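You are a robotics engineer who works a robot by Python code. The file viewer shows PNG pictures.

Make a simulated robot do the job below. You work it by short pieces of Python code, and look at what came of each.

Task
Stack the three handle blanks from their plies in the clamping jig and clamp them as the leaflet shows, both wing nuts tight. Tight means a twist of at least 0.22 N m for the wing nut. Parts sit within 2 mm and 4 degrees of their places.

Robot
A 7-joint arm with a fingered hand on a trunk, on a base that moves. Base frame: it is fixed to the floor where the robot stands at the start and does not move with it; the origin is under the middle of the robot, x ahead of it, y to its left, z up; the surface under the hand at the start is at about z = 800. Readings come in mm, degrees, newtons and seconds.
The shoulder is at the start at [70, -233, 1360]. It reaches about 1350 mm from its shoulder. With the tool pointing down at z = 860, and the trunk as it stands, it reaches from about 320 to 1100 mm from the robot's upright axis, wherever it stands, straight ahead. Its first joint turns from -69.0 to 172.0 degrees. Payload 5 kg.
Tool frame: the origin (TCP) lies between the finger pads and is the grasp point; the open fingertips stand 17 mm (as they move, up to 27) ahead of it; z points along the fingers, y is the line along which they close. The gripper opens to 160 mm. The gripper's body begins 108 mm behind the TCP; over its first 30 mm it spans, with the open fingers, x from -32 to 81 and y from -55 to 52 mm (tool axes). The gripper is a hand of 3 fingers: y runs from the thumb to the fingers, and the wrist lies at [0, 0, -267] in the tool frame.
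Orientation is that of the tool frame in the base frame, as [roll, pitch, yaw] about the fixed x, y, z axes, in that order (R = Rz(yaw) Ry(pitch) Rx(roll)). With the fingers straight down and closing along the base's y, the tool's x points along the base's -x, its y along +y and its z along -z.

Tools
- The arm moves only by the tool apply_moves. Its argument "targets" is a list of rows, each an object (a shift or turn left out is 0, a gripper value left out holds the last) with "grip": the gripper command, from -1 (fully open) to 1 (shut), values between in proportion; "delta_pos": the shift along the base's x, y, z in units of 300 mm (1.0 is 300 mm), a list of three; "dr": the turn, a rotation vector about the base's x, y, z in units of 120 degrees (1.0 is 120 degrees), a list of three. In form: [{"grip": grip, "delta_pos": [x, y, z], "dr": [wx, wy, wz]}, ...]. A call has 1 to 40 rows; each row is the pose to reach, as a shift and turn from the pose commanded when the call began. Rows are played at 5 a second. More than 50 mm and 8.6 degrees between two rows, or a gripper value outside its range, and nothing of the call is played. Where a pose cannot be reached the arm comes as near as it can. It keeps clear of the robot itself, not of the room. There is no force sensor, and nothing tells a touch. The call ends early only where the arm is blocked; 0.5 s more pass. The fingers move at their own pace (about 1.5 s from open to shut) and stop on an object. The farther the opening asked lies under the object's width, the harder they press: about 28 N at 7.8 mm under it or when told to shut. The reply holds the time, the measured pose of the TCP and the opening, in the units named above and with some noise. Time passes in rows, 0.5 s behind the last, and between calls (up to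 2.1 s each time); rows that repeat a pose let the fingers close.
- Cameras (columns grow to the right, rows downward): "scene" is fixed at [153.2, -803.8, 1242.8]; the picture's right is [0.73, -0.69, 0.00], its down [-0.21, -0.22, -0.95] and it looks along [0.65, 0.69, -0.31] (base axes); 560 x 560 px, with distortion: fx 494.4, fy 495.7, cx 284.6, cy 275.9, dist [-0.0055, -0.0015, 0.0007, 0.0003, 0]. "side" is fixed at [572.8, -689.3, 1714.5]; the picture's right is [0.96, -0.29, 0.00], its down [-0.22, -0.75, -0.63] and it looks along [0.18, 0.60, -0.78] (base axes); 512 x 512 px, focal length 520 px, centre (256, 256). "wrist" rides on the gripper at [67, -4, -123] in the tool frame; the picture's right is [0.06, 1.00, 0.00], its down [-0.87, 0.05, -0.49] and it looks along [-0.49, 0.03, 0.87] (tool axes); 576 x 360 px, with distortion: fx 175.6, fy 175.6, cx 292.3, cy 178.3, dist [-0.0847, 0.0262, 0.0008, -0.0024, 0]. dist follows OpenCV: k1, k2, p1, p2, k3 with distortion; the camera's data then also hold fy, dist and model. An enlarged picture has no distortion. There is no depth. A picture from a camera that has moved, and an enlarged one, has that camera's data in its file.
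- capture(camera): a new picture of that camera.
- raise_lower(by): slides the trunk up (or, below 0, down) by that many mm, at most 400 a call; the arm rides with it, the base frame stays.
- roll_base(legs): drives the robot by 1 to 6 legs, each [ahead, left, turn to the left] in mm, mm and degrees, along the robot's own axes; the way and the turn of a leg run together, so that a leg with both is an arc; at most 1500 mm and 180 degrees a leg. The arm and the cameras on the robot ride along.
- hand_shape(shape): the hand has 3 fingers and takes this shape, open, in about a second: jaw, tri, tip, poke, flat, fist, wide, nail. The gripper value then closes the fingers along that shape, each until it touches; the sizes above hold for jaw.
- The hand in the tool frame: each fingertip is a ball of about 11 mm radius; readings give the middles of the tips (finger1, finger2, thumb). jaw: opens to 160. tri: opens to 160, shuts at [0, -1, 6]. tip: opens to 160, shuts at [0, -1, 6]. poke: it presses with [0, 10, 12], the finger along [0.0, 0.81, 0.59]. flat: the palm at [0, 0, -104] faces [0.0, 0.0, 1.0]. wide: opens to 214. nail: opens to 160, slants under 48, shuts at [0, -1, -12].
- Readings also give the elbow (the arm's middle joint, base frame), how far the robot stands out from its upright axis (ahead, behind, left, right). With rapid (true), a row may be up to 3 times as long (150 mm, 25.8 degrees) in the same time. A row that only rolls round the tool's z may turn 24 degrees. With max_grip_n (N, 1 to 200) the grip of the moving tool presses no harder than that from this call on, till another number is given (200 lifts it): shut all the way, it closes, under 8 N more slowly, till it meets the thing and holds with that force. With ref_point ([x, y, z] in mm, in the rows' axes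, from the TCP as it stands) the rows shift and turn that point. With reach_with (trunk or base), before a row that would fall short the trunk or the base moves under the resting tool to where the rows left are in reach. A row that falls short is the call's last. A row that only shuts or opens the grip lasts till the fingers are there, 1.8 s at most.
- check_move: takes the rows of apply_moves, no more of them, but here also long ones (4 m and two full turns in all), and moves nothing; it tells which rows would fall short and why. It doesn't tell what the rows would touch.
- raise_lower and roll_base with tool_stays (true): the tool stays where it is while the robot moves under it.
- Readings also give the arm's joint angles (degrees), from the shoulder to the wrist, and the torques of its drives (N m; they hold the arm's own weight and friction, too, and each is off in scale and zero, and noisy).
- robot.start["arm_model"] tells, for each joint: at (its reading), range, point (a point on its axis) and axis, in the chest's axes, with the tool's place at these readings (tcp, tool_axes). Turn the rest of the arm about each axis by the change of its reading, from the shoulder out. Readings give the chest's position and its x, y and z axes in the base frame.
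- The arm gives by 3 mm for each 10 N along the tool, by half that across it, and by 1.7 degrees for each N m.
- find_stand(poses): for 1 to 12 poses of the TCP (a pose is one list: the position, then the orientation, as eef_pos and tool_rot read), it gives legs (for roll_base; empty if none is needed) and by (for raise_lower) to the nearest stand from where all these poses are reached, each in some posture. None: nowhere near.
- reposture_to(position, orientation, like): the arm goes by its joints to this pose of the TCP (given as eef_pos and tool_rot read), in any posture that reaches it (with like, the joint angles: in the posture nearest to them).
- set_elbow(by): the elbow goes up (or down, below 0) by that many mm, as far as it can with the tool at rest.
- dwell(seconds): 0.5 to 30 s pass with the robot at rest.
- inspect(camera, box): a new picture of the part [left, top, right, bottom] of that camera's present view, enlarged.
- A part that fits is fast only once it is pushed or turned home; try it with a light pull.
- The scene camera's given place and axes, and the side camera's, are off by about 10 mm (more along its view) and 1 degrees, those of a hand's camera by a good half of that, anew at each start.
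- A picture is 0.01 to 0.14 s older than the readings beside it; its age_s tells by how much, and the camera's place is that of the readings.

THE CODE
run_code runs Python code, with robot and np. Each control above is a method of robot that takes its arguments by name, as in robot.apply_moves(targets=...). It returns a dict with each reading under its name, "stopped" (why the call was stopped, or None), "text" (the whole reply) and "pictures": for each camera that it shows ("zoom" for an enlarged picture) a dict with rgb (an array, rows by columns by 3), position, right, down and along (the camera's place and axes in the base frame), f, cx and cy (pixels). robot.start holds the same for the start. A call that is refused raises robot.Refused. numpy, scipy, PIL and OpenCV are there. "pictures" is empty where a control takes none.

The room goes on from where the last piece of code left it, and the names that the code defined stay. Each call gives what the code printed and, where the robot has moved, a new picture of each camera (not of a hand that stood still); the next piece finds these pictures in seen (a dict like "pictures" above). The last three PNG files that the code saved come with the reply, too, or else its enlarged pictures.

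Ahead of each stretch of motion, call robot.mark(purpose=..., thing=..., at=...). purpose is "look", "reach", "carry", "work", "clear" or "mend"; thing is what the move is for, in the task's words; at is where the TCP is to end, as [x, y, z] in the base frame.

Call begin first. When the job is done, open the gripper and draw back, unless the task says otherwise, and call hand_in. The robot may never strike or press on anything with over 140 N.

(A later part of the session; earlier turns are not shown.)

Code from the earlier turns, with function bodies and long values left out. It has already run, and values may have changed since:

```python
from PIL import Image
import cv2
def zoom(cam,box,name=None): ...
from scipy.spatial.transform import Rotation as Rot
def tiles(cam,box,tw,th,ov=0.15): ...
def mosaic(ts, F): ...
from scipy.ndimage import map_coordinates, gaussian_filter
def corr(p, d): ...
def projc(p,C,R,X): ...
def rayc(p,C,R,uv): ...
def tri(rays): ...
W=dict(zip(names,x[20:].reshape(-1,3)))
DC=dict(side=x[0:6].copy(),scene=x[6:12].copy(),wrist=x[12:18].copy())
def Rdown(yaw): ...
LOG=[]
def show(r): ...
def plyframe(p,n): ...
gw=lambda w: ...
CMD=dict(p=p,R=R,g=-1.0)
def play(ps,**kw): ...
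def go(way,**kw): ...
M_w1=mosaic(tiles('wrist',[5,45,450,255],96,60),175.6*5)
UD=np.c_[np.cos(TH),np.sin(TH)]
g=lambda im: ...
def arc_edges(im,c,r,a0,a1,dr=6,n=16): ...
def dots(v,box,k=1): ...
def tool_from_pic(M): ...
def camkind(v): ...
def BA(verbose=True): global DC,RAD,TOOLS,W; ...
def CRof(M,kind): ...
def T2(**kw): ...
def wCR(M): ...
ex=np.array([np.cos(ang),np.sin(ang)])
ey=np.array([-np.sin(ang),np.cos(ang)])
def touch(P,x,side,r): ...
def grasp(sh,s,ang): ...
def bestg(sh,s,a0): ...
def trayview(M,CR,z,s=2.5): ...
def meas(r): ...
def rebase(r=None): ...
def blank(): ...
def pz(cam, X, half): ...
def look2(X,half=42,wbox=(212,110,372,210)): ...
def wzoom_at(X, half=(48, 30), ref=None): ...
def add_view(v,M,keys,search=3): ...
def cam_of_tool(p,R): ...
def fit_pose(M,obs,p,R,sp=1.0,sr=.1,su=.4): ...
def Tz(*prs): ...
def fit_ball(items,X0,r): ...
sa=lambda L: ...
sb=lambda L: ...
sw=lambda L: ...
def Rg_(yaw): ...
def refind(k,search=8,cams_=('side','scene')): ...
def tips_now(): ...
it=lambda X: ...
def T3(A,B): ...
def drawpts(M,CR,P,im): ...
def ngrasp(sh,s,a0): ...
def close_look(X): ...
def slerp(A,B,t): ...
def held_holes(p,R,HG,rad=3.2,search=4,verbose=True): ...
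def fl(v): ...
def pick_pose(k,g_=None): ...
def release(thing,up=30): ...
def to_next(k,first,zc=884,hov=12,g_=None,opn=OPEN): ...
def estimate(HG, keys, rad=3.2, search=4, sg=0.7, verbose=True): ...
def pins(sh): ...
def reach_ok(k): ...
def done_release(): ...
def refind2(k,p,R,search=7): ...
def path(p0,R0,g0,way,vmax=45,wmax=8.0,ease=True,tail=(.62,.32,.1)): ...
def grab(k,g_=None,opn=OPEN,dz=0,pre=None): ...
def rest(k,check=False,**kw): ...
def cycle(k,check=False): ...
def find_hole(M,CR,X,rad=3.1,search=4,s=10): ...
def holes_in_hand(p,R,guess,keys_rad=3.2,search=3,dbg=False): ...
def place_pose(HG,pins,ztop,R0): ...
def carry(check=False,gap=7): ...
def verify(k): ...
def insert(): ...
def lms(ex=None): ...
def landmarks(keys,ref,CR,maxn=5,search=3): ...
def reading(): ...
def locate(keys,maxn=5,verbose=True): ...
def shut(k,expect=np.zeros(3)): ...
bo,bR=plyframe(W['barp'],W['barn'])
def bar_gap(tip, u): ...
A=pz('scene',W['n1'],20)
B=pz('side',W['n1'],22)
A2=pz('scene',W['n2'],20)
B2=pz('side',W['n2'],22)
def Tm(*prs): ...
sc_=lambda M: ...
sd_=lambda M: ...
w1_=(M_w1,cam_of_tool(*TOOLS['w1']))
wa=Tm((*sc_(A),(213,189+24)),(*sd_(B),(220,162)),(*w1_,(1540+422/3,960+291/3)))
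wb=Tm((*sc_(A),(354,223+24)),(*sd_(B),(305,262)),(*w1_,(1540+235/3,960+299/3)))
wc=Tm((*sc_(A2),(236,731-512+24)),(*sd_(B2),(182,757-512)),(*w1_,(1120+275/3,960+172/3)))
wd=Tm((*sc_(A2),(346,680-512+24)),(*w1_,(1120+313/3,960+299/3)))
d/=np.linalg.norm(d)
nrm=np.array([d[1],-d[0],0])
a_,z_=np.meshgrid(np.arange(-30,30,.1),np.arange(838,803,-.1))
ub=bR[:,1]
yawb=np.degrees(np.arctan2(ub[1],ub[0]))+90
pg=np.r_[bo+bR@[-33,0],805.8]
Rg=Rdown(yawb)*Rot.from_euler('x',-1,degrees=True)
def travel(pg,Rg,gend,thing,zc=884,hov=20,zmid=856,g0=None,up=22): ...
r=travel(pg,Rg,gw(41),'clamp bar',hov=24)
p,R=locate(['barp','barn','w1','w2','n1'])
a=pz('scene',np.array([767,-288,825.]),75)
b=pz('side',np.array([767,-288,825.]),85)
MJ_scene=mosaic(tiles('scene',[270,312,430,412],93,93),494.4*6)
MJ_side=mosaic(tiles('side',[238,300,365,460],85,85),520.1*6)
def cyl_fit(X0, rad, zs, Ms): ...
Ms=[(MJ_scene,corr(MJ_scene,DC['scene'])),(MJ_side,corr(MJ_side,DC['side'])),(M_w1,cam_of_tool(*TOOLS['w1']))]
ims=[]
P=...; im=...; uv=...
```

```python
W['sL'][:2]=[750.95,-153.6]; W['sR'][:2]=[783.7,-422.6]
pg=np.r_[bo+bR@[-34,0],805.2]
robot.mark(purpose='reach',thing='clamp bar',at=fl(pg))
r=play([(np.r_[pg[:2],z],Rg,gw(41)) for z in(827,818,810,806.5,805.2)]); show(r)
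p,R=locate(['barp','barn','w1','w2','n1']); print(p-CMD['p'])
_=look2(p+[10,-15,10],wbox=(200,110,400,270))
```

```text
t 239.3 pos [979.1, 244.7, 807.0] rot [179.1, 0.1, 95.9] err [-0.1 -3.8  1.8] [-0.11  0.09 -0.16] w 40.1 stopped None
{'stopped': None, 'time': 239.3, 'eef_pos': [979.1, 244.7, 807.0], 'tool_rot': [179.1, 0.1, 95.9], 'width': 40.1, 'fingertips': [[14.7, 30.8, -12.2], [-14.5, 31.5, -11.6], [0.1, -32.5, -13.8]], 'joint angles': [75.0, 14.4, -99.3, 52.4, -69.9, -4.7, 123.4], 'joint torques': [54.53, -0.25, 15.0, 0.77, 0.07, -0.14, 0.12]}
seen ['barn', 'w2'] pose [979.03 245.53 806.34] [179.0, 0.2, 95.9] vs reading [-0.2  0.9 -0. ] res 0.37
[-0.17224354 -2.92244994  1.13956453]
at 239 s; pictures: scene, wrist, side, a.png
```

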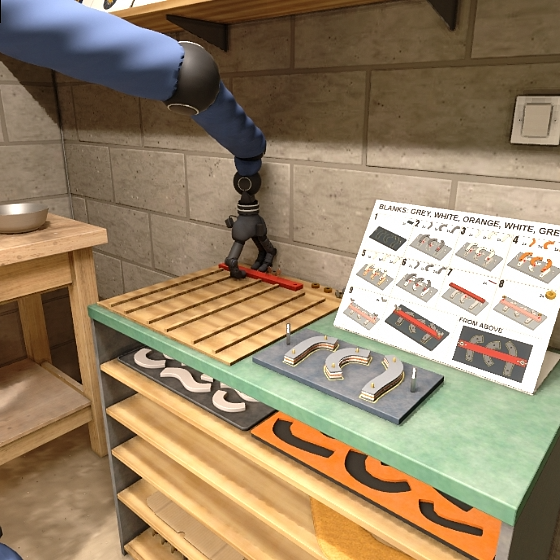

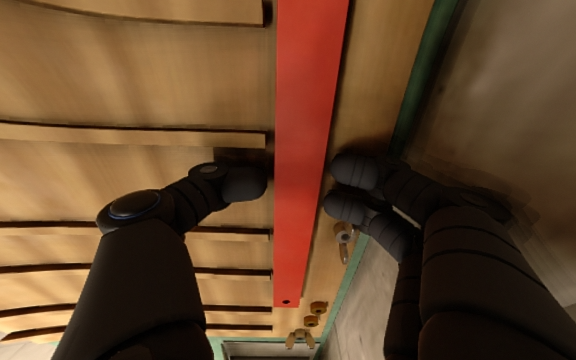

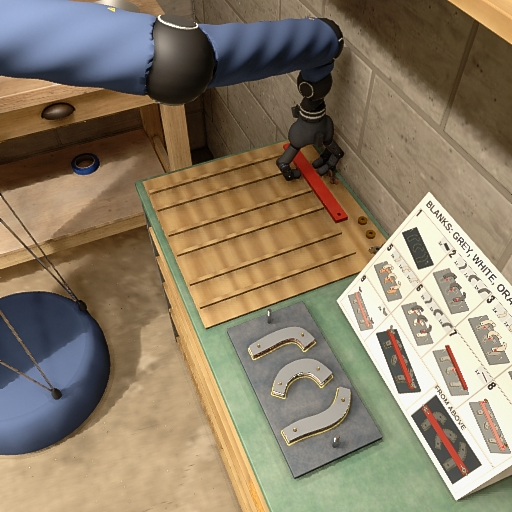

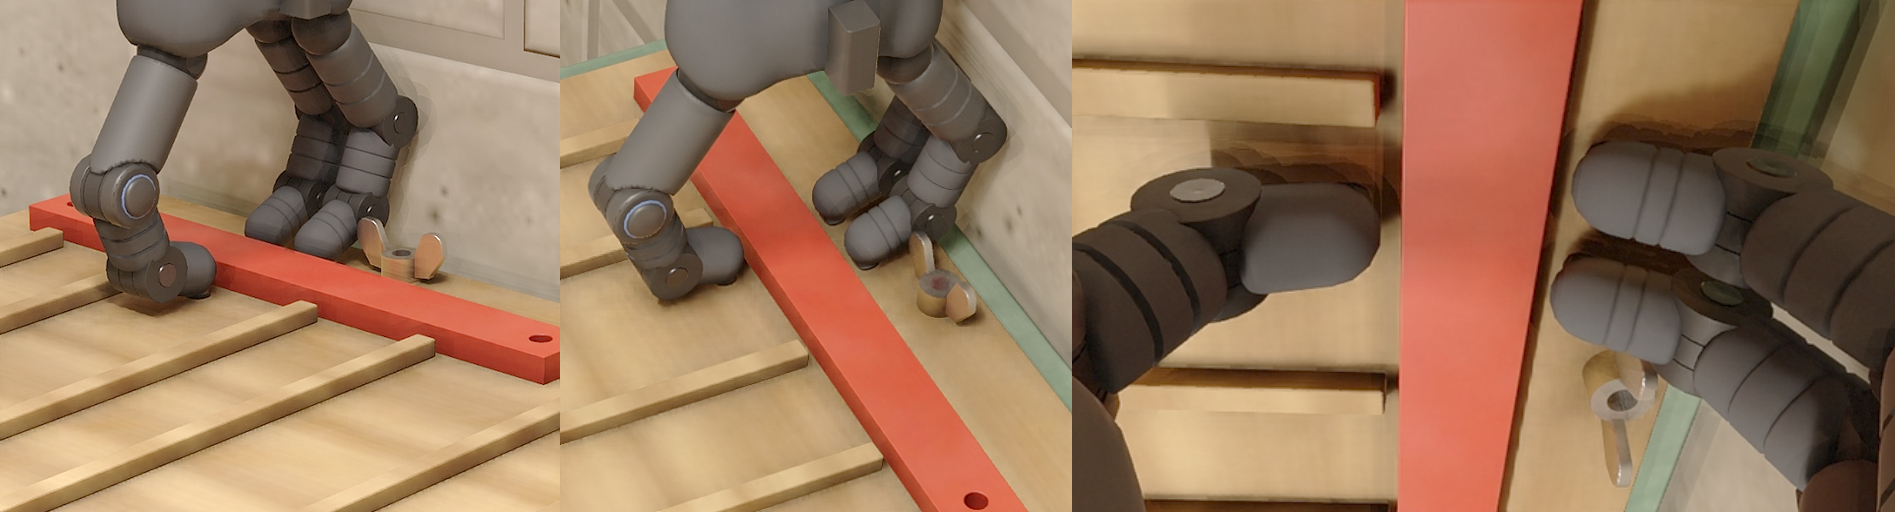

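```python
pc=CMD['p']+[0,1.2,0]
r=play([(pc,Rg,gw(38)),(pc,Rg,1.0)],max_grip_n=18); show(r)
p,R=locate(['w1','w2','n1'])
HB=R.inv().apply(np.array([W['barp'],W['barn']])-p); print(HB.round(1))
p,R,HB,H,q=estimate(HB,[],rad=4.95,sg=1); print(H.round(1))
if 28<r['width']<35:
    robot.mark(purpose='carry',thing='clamp bar',at=[763,-257,828])
    r=play([(pc+[0,0,5],Rg,1.0),(pc+[0,0,11],Rg,1.0)]); show(r)
    p,R,hb,H,q=estimate(HB,[],rad=4.95,sg=5,search=7); print(H.round(1))
a=pz('scene',p+[0,-30,0],55);b=pz('side',p+[0,-30,0],55)
Image.fromarray(np.hstack([a['rgb'][24:536],b['rgb']])).save('a.png')
```

```text
t 240.4 pos [978.4, 248.0, 805.4] rot [179.1, 0.1, 95.9] err [-0.8 -1.7  0.2] [-0.11  0.09 -0.16] w 30.8 stopped None
{'stopped': None, 'time': 240.4, 'eef_pos': [978.4, 248.0, 805.4], 'tool_rot': [179.1, 0.1, 95.9], 'width': 30.8, 'fingertips': [[16.0, 24.7, -13.2], [-14.9, 25.3, -12.6], [0.0, -25.0, -15.3]], 'joint angles': [74.9, 14.3, -99.3, 52.4, -69.9, -4.8, 123.5], 'joint torques': [58.74, 0.82, 16.63, -0.37, -0.12, -0.39, -0.06]}
seen ['w2'] pose [978.48 247.33 804.5 ] [179.1, 0.1, 95.9] vs reading [ 0.1  0.1 -0.3] res 0.01
[[ 102.5    0.8  -15.3]
 [-168.5    1.6  -14.7]]
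est: landmarks 0 holes [[], ['wrist', 'side', 'scene']] slip [[0.0, -0.0, -0.0], [0.0, 0.1, -0.0]] vs reading [ 0.2  0.2 -0.3] worst 0.4
[[968.5 349.4 819.5]
 [997.3  80.  819.6]]
t 241.3 pos [979.1, 246.2, 815.2] rot [179.1, 0.1, 95.9] err [-0.1 -3.5 -1. ] [-0.11  0.09 -0.16] w 28.0 stopped None
{'stopped': None, 'time': 241.3, 'eef_pos': [979.1, 246.2, 815.2], 'tool_rot': [179.1, 0.1, 95.9], 'width': 28.0, 'fingertips': [[15.4, 25.0, -11.9], [-14.9, 24.8, -11.7], [0.2, -23.2, -13.5]], 'joint angles': [75.4, 14.8, -98.8, 53.4, -70.6, -4.9, 123.9], 'joint torques': [58.81, -0.09, 15.61, -0.79, -0.5, -0.54, -0.03]}
est: landmarks 0 holes [[], ['side']] slip [[-0.0, -0.0, 0.0], [0.1, -1.1, 8.5]] vs reading [-0.3  0.  -0.1] worst 1.7
[[969.3 348.2 830.3]
 [997.   78.8 821.8]]
at 241 s; pictures: scene, wrist, side, a.png
```

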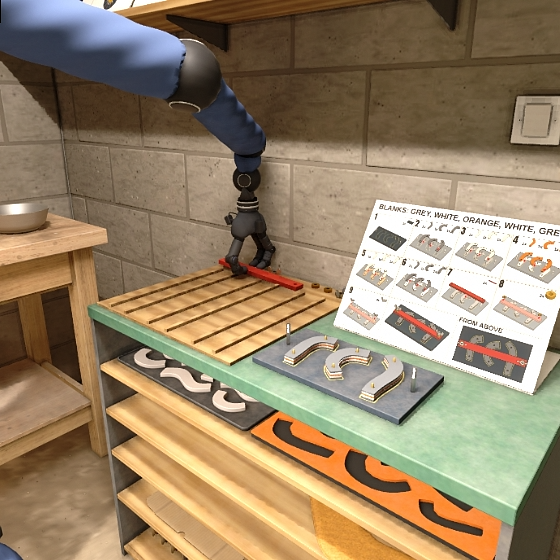

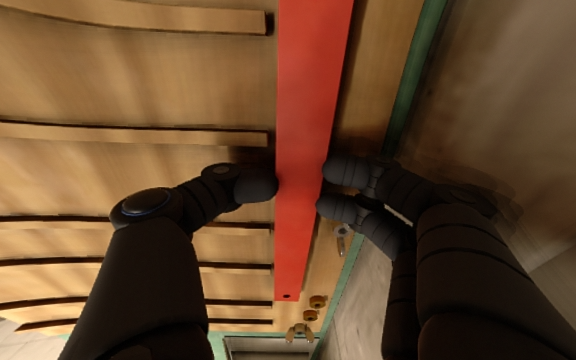

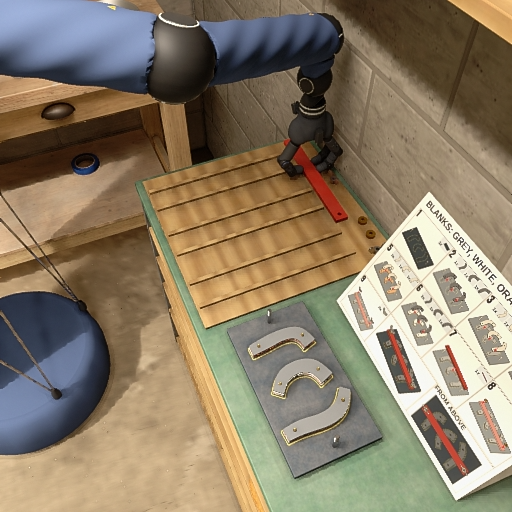

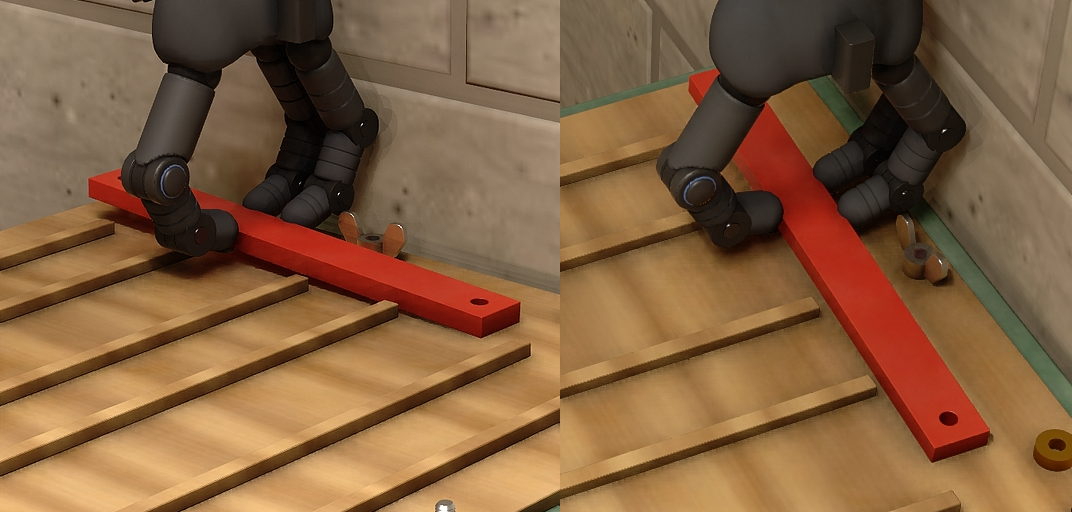

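```python
def bar_state(hb,search=6):
    p,R,hb2,H,q=estimate(hb,[],rad=4.95,sg=4,search=search); return p,R,hb2,H,q
hb=HB.copy(); hb[1,2]+=10; hb[0,2]-=6
p,R,hb,H,q=bar_state(hb); print(H.round(1),hb.round(1))
Rt=Rg*Rot.from_euler('y',-2.5,degrees=True); print((Rt.apply(hb[1])-Rg.apply(hb[1])).round(1))
```

```text
est: landmarks 0 holes [[], ['wrist', 'side', 'scene']] slip [[0.6, -0.0, -0.2], [0.5, -0.2, -0.9]] vs reading [-0.4  0.8 -0.9] worst 1.1
[[969.  349.6 835.7]
 [997.7  80.1 820.3]] [[ 103.1    0.8  -21.5]
 [-167.9    1.5   -5.6]]
[-0.2  0.4  7.3]
at 241 s; pictures: 1491_zoom.png, 1492_zoom.png, 1493_zoom.png
```

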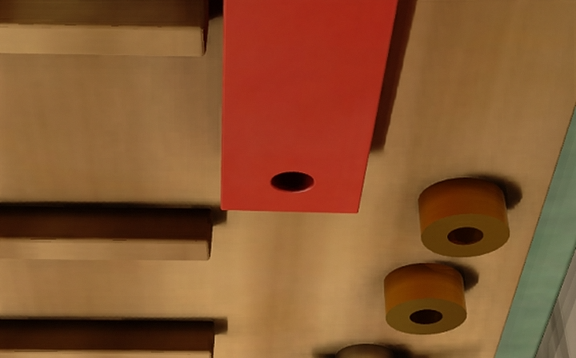

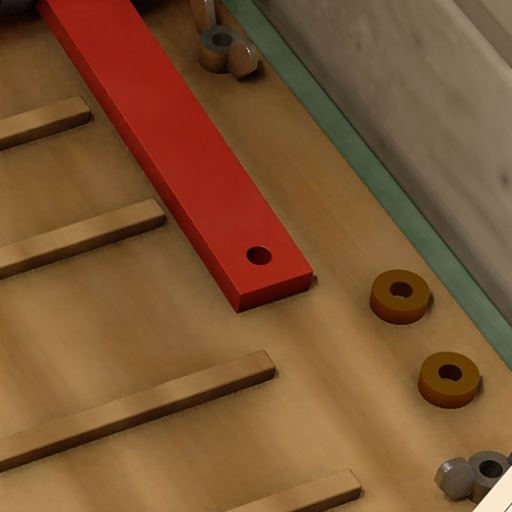

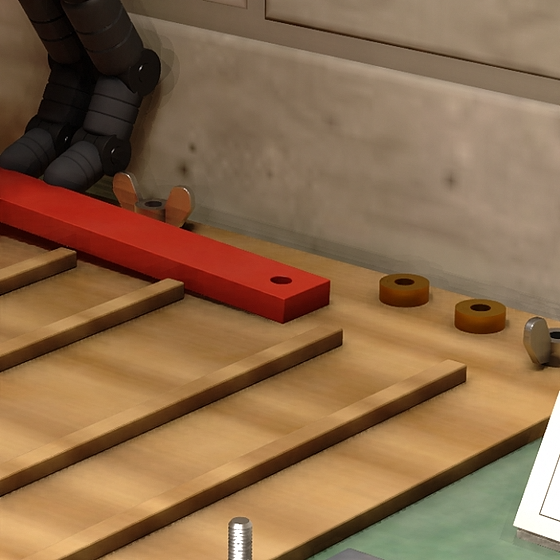

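```python
X=np.array([955,360,835.])
a=pz('scene',X,20);b=pz('side',X,22); a2=pz('scene',p+[0,0,10],20)
Image.fromarray(g(np.hstack([a['rgb'][24:536],b['rgb'],a2['rgb'][24:536]]))).save('a.png')
```

```text
at 241 s; pictures: a.png
```

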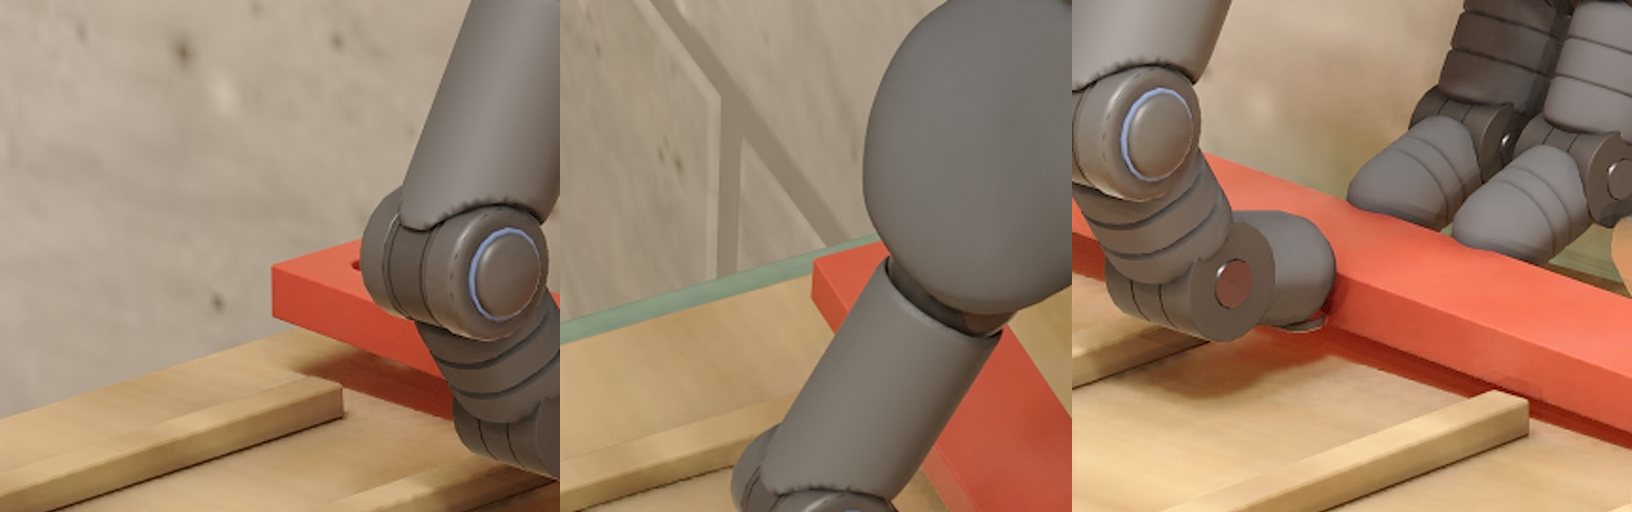

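```python
cn=Tm((*sc_(a),(273,265+24)),(*sd_(b),(812-560,260))); print(cn.round(1))
sl=(cn[2]-H[1,2])/285; print('tilt',np.degrees(sl),'top at grasp',H[1,2]+sl*168,'TCP',p[2],'in tool',p[2]-(H[1,2]+sl*168))
for rr in LOG[-4:]: print(rr['joint torques'])
blank()
```

```text
[952.1 361.7 834. ]
tilt 2.753269475274106 top at grasp 828.4165789150488 TCP 814.4054949817829 in tool -14.011083933265922
[60.44, 0.22, 15.95, 1.17, 0.24, -0.54, 0.06]
[54.53, -0.25, 15.0, 0.77, 0.07, -0.14, 0.12]
[58.74, 0.82, 16.63, -0.37, -0.12, -0.39, -0.06]
[58.81, -0.09, 15.61, -0.79, -0.5, -0.54, -0.03]
at 241 s; pictures: z.png
```

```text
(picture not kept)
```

```python
hb[0]=R.inv().apply(np.array([H[0,0],H[0,1],H[1,2]+sl*271])-p)
Rt=Rg*Rot.from_euler('y',-3.5,degrees=True)
r=play([(pc+[0,0,13.5],slerp(Rg,Rt,.5),1.0),(pc+[0,0,16],Rt,1.0)]); show(r)
g2=hb.copy(); g2[1,2]+=4
p,R,hb2,H,q=estimate(g2,[],rad=4.95,sg=6,search=8); print(H.round(1),hb2.round(1))
a=pz('scene',p+[0,-30,0],55);b=pz('side',p+[0,-30,0],55)
Image.fromarray(np.hstack([a['rgb'][24:536],b['rgb']])).save('a.png')
```

```text
t 242.2 pos [979.6, 246.9, 821.7] rot [179.2, 3.6, 95.7] err [ 0.4 -2.8  0.5] [-0.12  0.19 -0.31] w 27.0 stopped None
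{'stopped': None, 'time': 242.2, 'eef_pos': [979.6, 246.9, 821.7], 'tool_rot': [179.2, 3.6, 95.7], 'width': 27.0, 'fingertips': [[15.2, 25.2, -11.5], [-15.9, 24.3, -11.5], [-0.4, -25.2, -14.0]], 'joint angles': [76.1, 13.2, -100.0, 52.8, -72.6, -6.7, 125.2], 'joint torques': [61.23, -0.41, 16.38, -0.96, -0.46, -0.53, 0.07]}
est: landmarks 0 holes [[], ['side']] slip [[-0.3, -0.0, 0.4], [0.6, -1.5, 10.5]] vs reading [-0.3  0.  -0.1] worst 1.7
[[969.5 349.5 833. ]
 [996.5  79.5 822.4]] [[ 102.8    0.7  -18.7]
 [-167.3   -0.     8.9]]
at 242 s; pictures: scene, wrist, side, a.png
```

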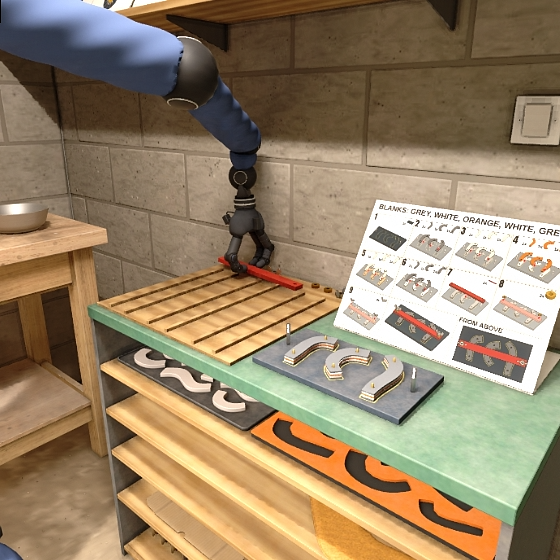

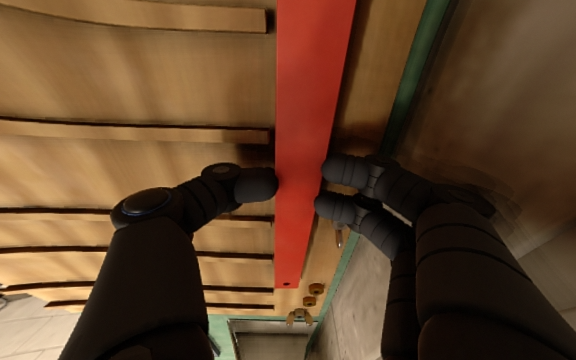

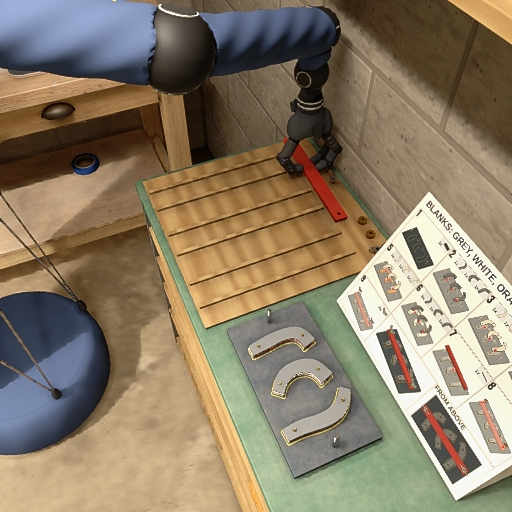

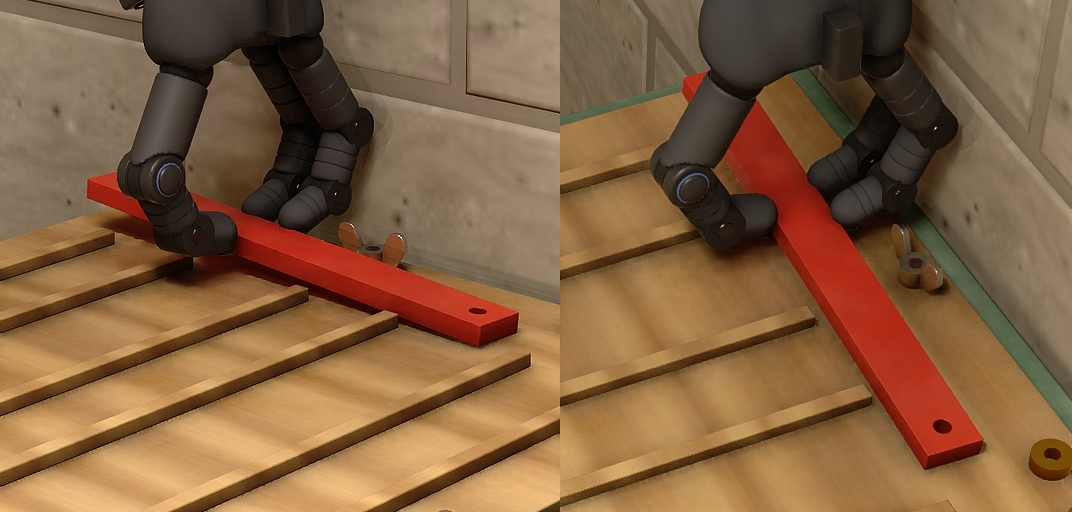

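```python
CMD.update(p=p,R=R); ab=np.r_[-bR[:,0],0]; ub3=np.r_[ub,0]; b0=p*[1,1,0]
print('hand v',p[:2]@ey)
sh_=174.8-p[:2]@ey
robot.mark(purpose='mend',thing='clamp bar',at=fl(b0+ab*sh_+[0,0,806]))
ps=[(b0+ab*s+ub3*u_+[0,0,z],slerp(Rt,Rg,t),1.0) for s,u_,z,t in((5,1,819.5,.4),(16,2,818.5,.8),(30,2,818,1),(sh_-3,2,817.5,1),(sh_,2,816,1),(sh_,2,811,1),(sh_,2,807,1),(sh_,2,805.7,1))]
r=play(ps); show(r)
r=play([(CMD['p'].copy(),Rg,gw(41))])
p,R=locate(['w1','w2','n1'])
hb=R.inv().apply(np.array([W['barp'],W['barn']])+ab*(sh_+1)+ub3*2-p)
p,R,hb2,H,q=estimate(hb,[],rad=4.95,sg=1,search=6); print(H.round(1),p[:2]@ey)
a=pz('scene',p+[0,-30,0],55);b=pz('side',p+[0,-30,0],55)
Image.fromarray(np.hstack([a['rgb'][24:536],b['rgb']])).save('a.png')
```

```text
hand v 128.45100461570536
t 244.2 pos [978.4, 292.0, 815.0] rot [179.1, -0.1, 96.2] err [ 1.8 -0.5  9.3] [0.09 0.11 0.14] w 25.6 stopped None
{'stopped': None, 'time': 244.2, 'eef_pos': [978.4, 292.0, 815.0], 'tool_rot': [179.1, -0.1, 96.2], 'width': 25.6, 'fingertips': [[14.8, 22.3, -12.3], [-14.7, 23.2, -13.0], [-0.7, -24.1, -13.1]], 'joint angles': [75.1, 10.7, -99.2, 50.2, -70.5, -4.5, 124.5], 'joint torques': [45.33, -2.02, 11.46, -1.26, 0.91, -0.41, 0.05]}
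t 245.9 pos [974.4, 291.5, 805.5] rot [178.8, 0.0, 96.3] err [-2.2 -1.  -0.2] [ 0.02 -0.2   0.24] w 41.2 stopped None
seen ['w2'] pose [974.77 291.96 805.62] [178.8, 0.0, 96.4] vs reading [0.4 0.  0.2] res 0.02
est: landmarks 0 holes [[], ['wrist', 'side', 'scene']] slip [[-1.4, 0.0, -0.0], [-1.4, 1.4, -0.4]] vs reading [ 0.4 -0.4 -0.2] worst 0.9
[[965.6 394.8 819.1]
 [995.6 125.5 819.6]] 174.06708569541698
at 246 s; pictures: scene, wrist, side, a.png
```

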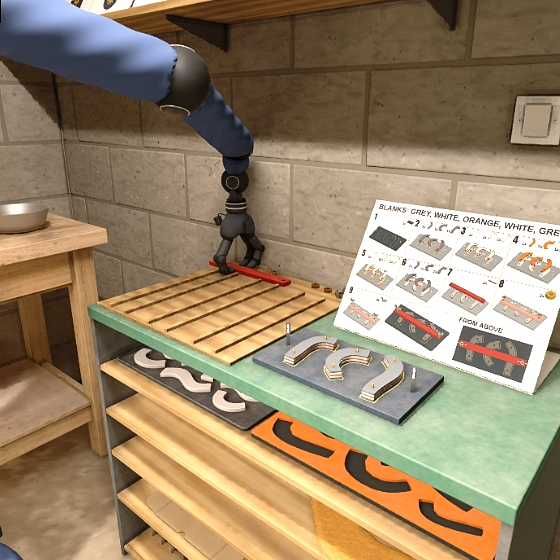

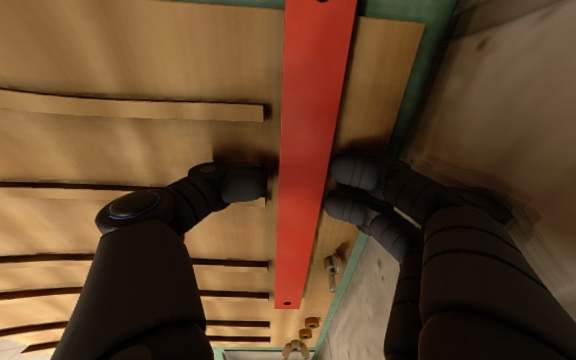

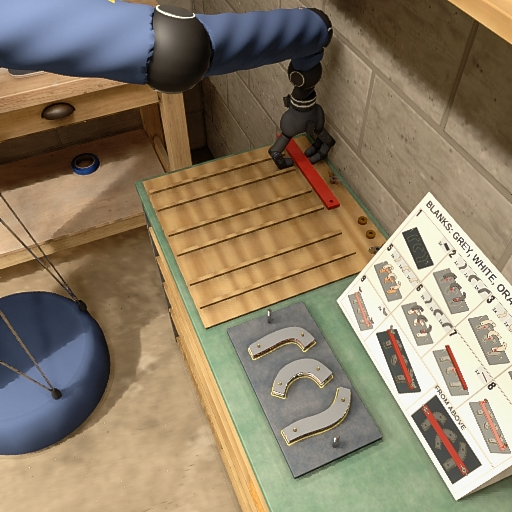

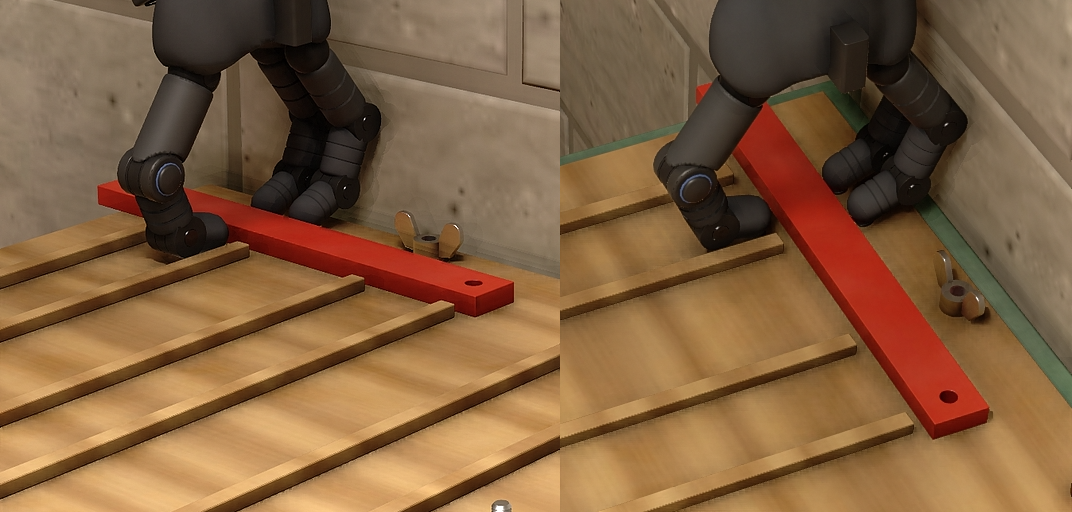

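```python
CMD.update(p=p,R=R); W['barn']=H[1].copy()
# the bar's direction from its near top edge in the hand camera and its far hole
W['barp']=H[0].copy(); W['barp'][2]=819.6
bo,bR=plyframe(W['barp'],W['barn']); ub=bR[:,1]; yawb=np.degrees(np.arctan2(ub[1],ub[0]))+90; print(bo@ey,yawb)
s_=bo@ey-138.3; pg=np.r_[bo+bR@[s_,0],805.0]; Rg=Rdown(yawb)*Rot.from_euler('x',-1,degrees=True)
robot.mark(purpose='mend',thing='clamp bar',at=fl(pg))
ps=go([(p+[0,0,14],R,gw(41)),(np.r_[(p[:2]+pg[:2])/2,826],slerp(R,Rg,.5),gw(41)),(np.r_[pg[:2],823],Rg,gw(41)),(np.r_[pg[:2],818],Rg,gw(41))],vmax=14)
r=play(ps); p,R=locate(['barn','w1','w2','n1']); print(p-CMD['p'],p[:2]@ey); CMD.update(p=p,R=R)
r=play([(np.r_[pg[:2],z],Rg,gw(41)) for z in(817,812,807,804.8)]); show(r)
p,R=locate(['barn','w1','w2','n1']); print(p-CMD['p'],p[:2]@ey)
a,b,w=close_look(p+[0,0,8])
```

```text
142.24298307279219 96.35599318381932
t 247.7 pos [979.3, 261.1, 819.5] rot [177.1, 0.2, 96.7] err [-1.8  4.8  1.5] [ 0.02 -1.91  0.35] w 41.7 stopped None
seen ['barn', 'w2'] pose [980.21 261.11 819.97] [177.1, 0.3, 96.8] vs reading [0.5 0.8 0.4] res 0.26
[-0.86634964  4.84625862  1.96963638] 143.21486528414357
t 248.9 pos [980.4, 255.4, 807.3] rot [178.4, -0.3, 95.7] err [-0.7 -0.9  2.5] [ 0.36 -0.57 -0.66] w 40.1 stopped None
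{'stopped': None, 'time': 248.9, 'eef_pos': [980.4, 255.4, 807.3], 'tool_rot': [178.4, -0.3, 95.7], 'width': 40.1, 'fingertips': [[14.9, 30.0, -11.1], [-14.7, 31.1, -10.6], [0.1, -32.3, -12.7]], 'joint angles': [74.9, 13.8, -99.8, 52.0, -68.8, -4.4, 123.7], 'joint torques': [60.77, 1.45, 17.13, -5.02, 4.6, -2.22, 0.17]}
seen ['barn', 'w2'] pose [980.04 256.55 807.14] [178.3, -0.3, 95.8] vs reading [-0.3  1.8  0. ] res 0.34
[-1.03903088  0.27935019  2.34212127] 138.70052888101029
at 249 s; pictures: scene, wrist, side, a.png
```

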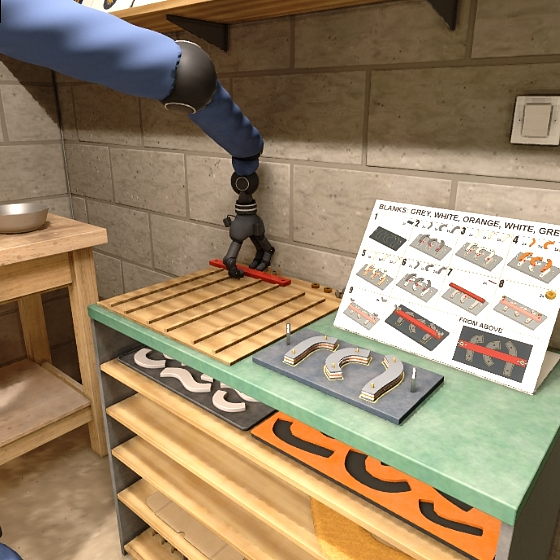

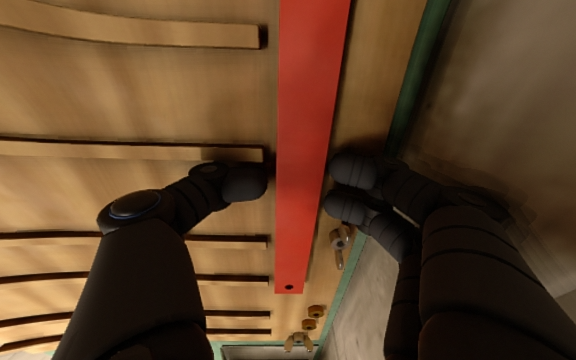

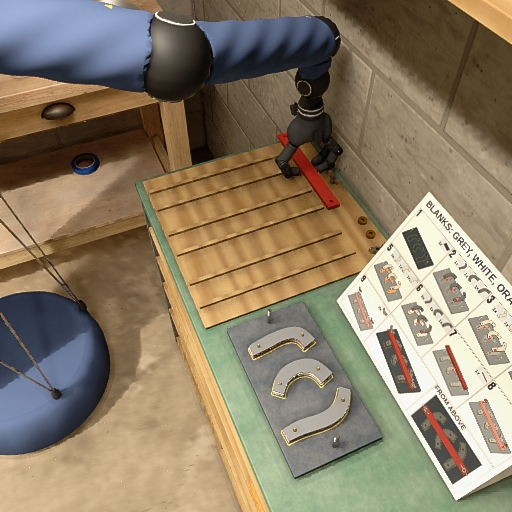

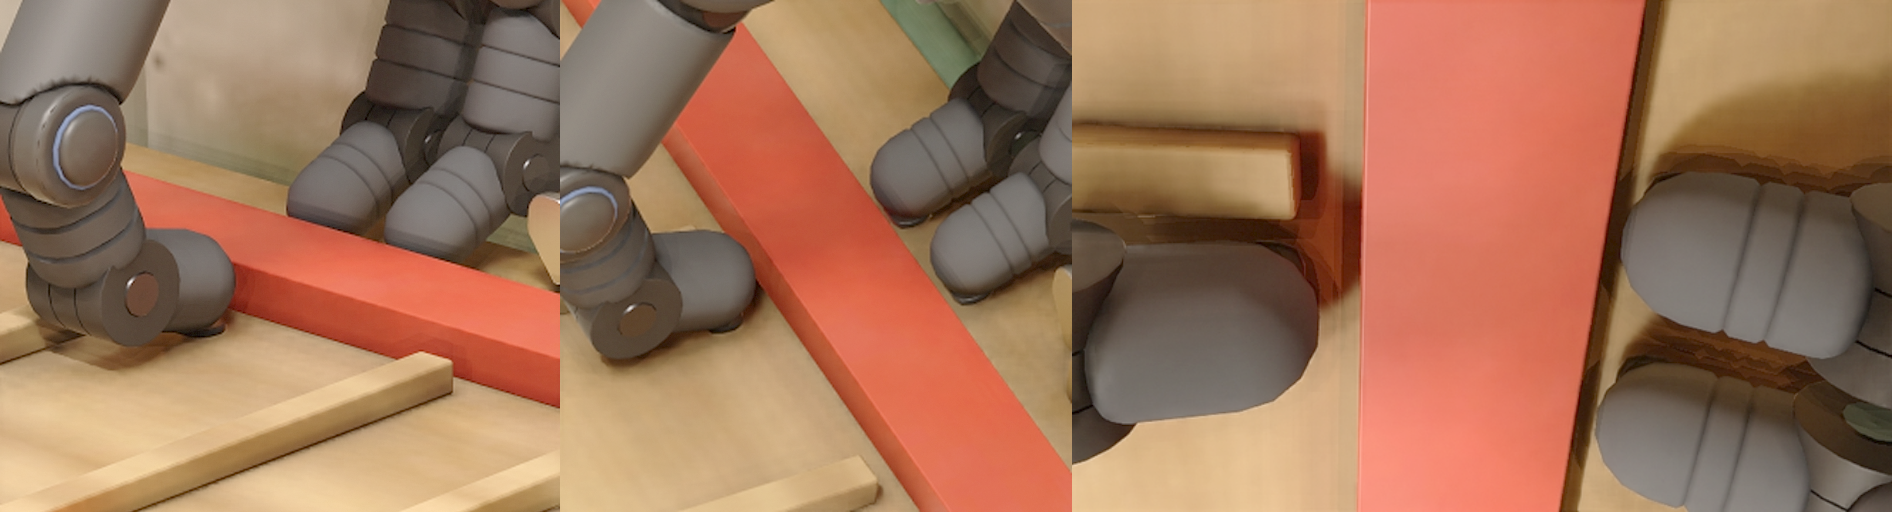

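```python
for rr in LOG[-4:]: print(rr['time'],rr['joint angles'],rr['joint torques'],rr['fingertips'],rr['chest position'])
print(LOG[-2]['text'])
a=pz('scene',p+[60,0,60],40);b=pz('side',p+[60,0,60],40); w=zoom('wrist',[360,120,576,360])
Image.fromarray(g(np.hstack([a['rgb'][24:536],b['rgb'],cv2.resize(w['rgb'],(820,512))]))).save('a.png')
# wall plane from mortar joints seen by both fixed cameras
c1=zoom('scene',[225,150,400,300]); c2=zoom('side',[230,20,470,260])
Image.fromarray(np.hstack([c1['rgb'][24:536],c2['rgb']])).save('b.png')
```

```text
244.2 [75.1, 10.7, -99.2, 50.2, -70.5, -4.5, 124.5] [45.33, -2.02, 11.46, -1.26, 0.91, -0.41, 0.05] [[14.8, 22.3, -12.3], [-14.7, 23.2, -13.0], [-0.7, -24.1, -13.1]] [42.3, 337.0, 1466.4]
245.9 [74.6, 11.0, -99.3, 50.9, -70.0, -5.1, 124.8] [64.74, 0.59, 17.58, -1.55, 2.81, -1.9, 0.12] [[15.1, 30.7, -11.3], [-15.1, 31.4, -12.0], [0.0, -32.5, -14.3]] [43.1, 338.5, 1465.5]
247.7 [75.9, 14.6, -100.0, 55.3, -68.8, -5.8, 124.9] [62.35, 4.75, 17.87, -4.85, 2.46, -2.15, 0.39] [[14.7, 32.5, -11.5], [-15.3, 32.7, -11.6], [-0.2, -33.1, -13.1]] [42.1, 338.6, 1464.6]
248.9 [74.9, 13.8, -99.8, 52.0, -68.8, -4.4, 123.7] [60.77, 1.45, 17.13, -5.02, 4.6, -2.22, 0.17] [[14.9, 30.0, -11.1], [-14.7, 31.1, -10.6], [0.1, -32.3, -12.7]] [41.0, 337.6, 1465.4]
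time: 247.7
eef_pos: [979.3, 261.1, 819.5]
tool_rot: [177.1, 0.2, 96.7]
width: 41.7
shape: nail
fingertips: [[14.7, 32.5, -11.5], [-15.3, 32.7, -11.6], [-0.2, -33.1, -13.1]]
joint angles: [75.9, 14.6, -100.0, 55.3, -68.8, -5.8, 124.9]
joint torques: [62.35, 4.75, 17.87, -4.85, 2.46, -2.15, 0.39]
elbow: [643.9, 7.9, 1321.9]
joints allow a turn about the tool's z of: [60.0, -320.0]
trunk travel left (down, up): [-855.0, 85.0]
robot x, y, heading: [32.2, 342.1, 0.7]
stands out: [1033.0, 280.0, 280.0, 436.0]
chest position: [42.1, 338.6, 1464.6]
chest axes: [[0.9999, 0.0114, -0.0041], [-0.0114, 0.9999, 0.0025], [0.0041, -0.0024, 1.0]]
at 249 s; pictures: a.png, b.png
```

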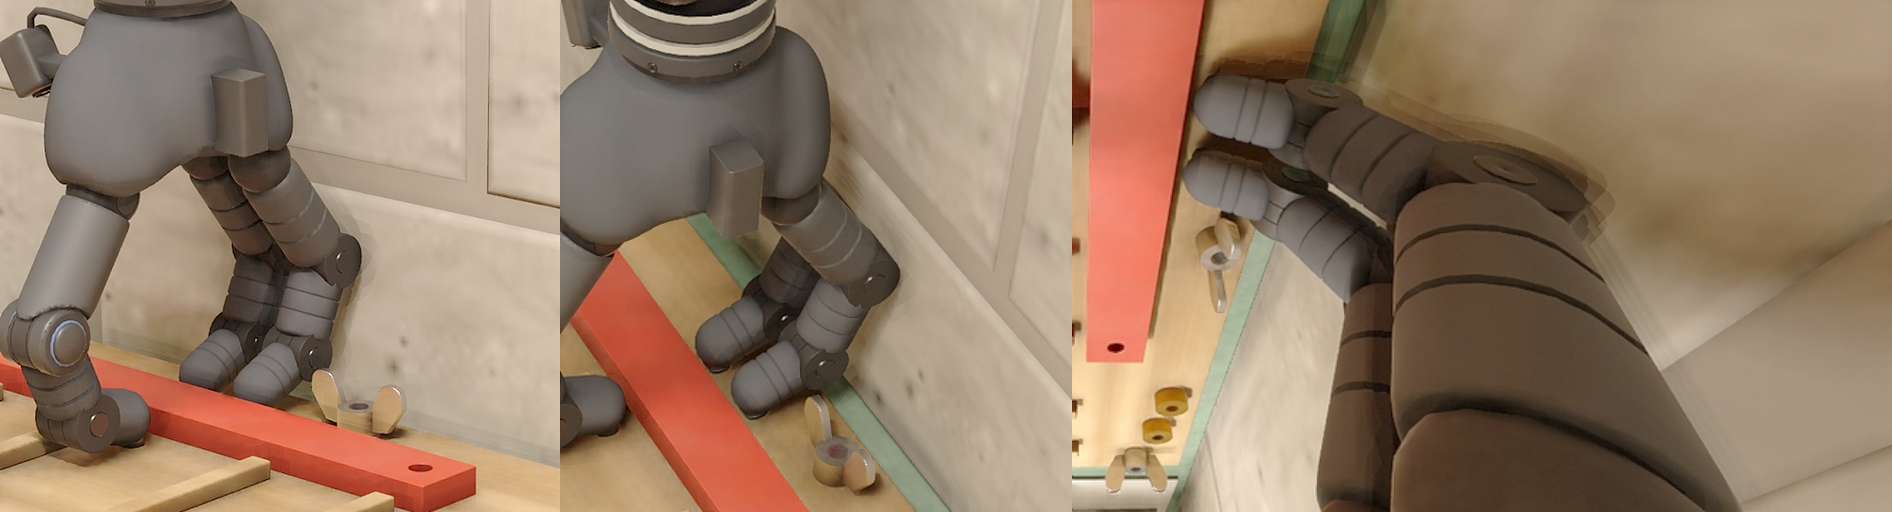

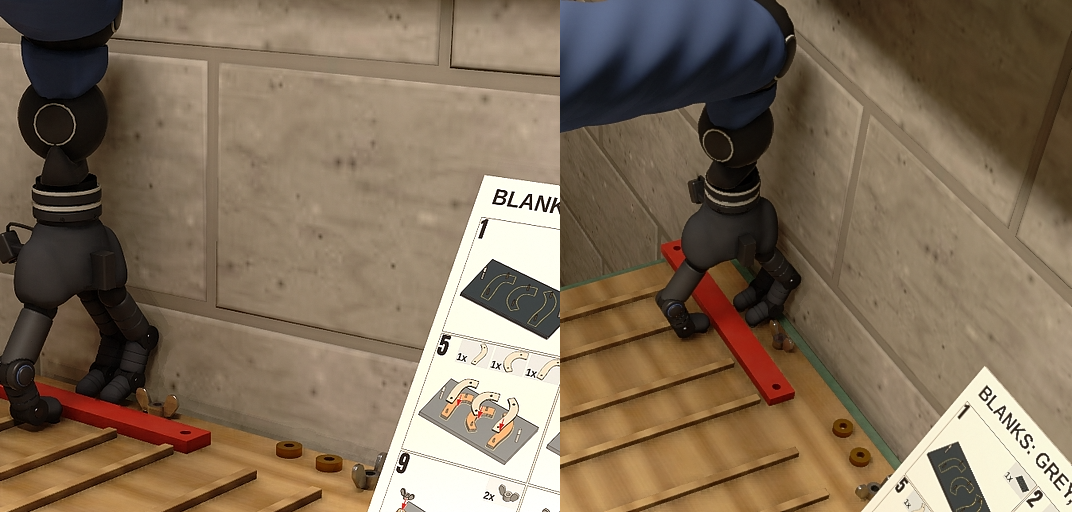

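```python
for A_,B_ in(((212,310),(836,289)),((213,60),(865,108))):
    X=Tm((*sc_(c1),(A_[0],A_[1]+24)),(*sd_(c2),(B_[0]-560,B_[1]))); print(X.round(1),'u',(X[:2]@ex).round(1))
X=Tm((*sc_(a),(342,262+24)),(*sd_(b),(878-560,277))); print('knuckle',X.round(1),X[:2]@ex,R.inv().apply(X-p).round(1),'TCP u',p[:2]@ex)
for k in('w1','w2','n1','n2'): print(k,round(W[k][:2]@ex,1),round(W[k][:2]@ey,1))
blank()
```

```text
[1076.4  176.   902.2] u 1089.7
[1075.3  179.4 1121.1] u 1089.0
knuckle [1058.9  241.8  866. ] 1080.113265927795 [-22.3  78.7 -56.6] TCP u 1003.5188575298757
w1 1003.8 -73.2
w2 1043.9 -73.1
n1 1047.3 76.9
n2 1026.6 -166.4
at 249 s; pictures: z.png
```

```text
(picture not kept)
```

```python
CMD['p']=CMD['p']+np.array([0.87+1.8,-4.85+.5,-1.97+.1]); CMD['R']=Rot.from_rotvec(np.radians([0,2.1,-.6]))*CMD['R']
e3=np.r_[ex,0]; v3=np.r_[ey,0]
pg=e3*1000.8+v3*138.0+[0,0,805.3]; Rg=Rdown(yawb)*Rot.from_euler('x',-2,degrees=True)
robot.mark(purpose='mend',thing='clamp bar',at=fl(pg))
r=play([(pg+[0,0,1.5],Rg,gw(37)),(pg,Rg,gw(37)),(pg,Rg,gw(37))]); show(r)
p,R=locate(['barn','w1','w2','n1']); print(p-CMD['p'],p[:2]@ex,p[:2]@ey)
a,b,w=close_look(p+[0,0,8])
```

```text
t 249.9 pos [977.5, 255.7, 807.9] rot [177.9, 0.0, 96.2] err [0.1 0.2 2.6] [ 0.01 -0.1  -0.16] w 35.7 stopped None
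{'stopped': None, 'time': 249.9, 'eef_pos': [977.5, 255.7, 807.9], 'tool_rot': [177.9, 0.0, 96.2], 'width': 35.7, 'fingertips': [[15.4, 29.1, -12.0], [-15.0, 28.8, -12.2], [0.0, -30.7, -13.1]], 'joint angles': [75.0, 14.6, -99.7, 54.2, -68.8, -5.5, 124.4], 'joint torques': [55.17, 0.15, 15.91, 0.13, -0.76, -0.11, 0.02]}
seen ['barn', 'w2'] pose [979.21 255.68 806.21] [177.9, -0.0, 96.2] vs reading [ 1.8 -0.1 -0.9] res 3.44
[1.7908888  0.1486535  0.90726052] 1002.595891966522 137.93555945728625
at 250 s; pictures: scene, wrist, side, a.png
```

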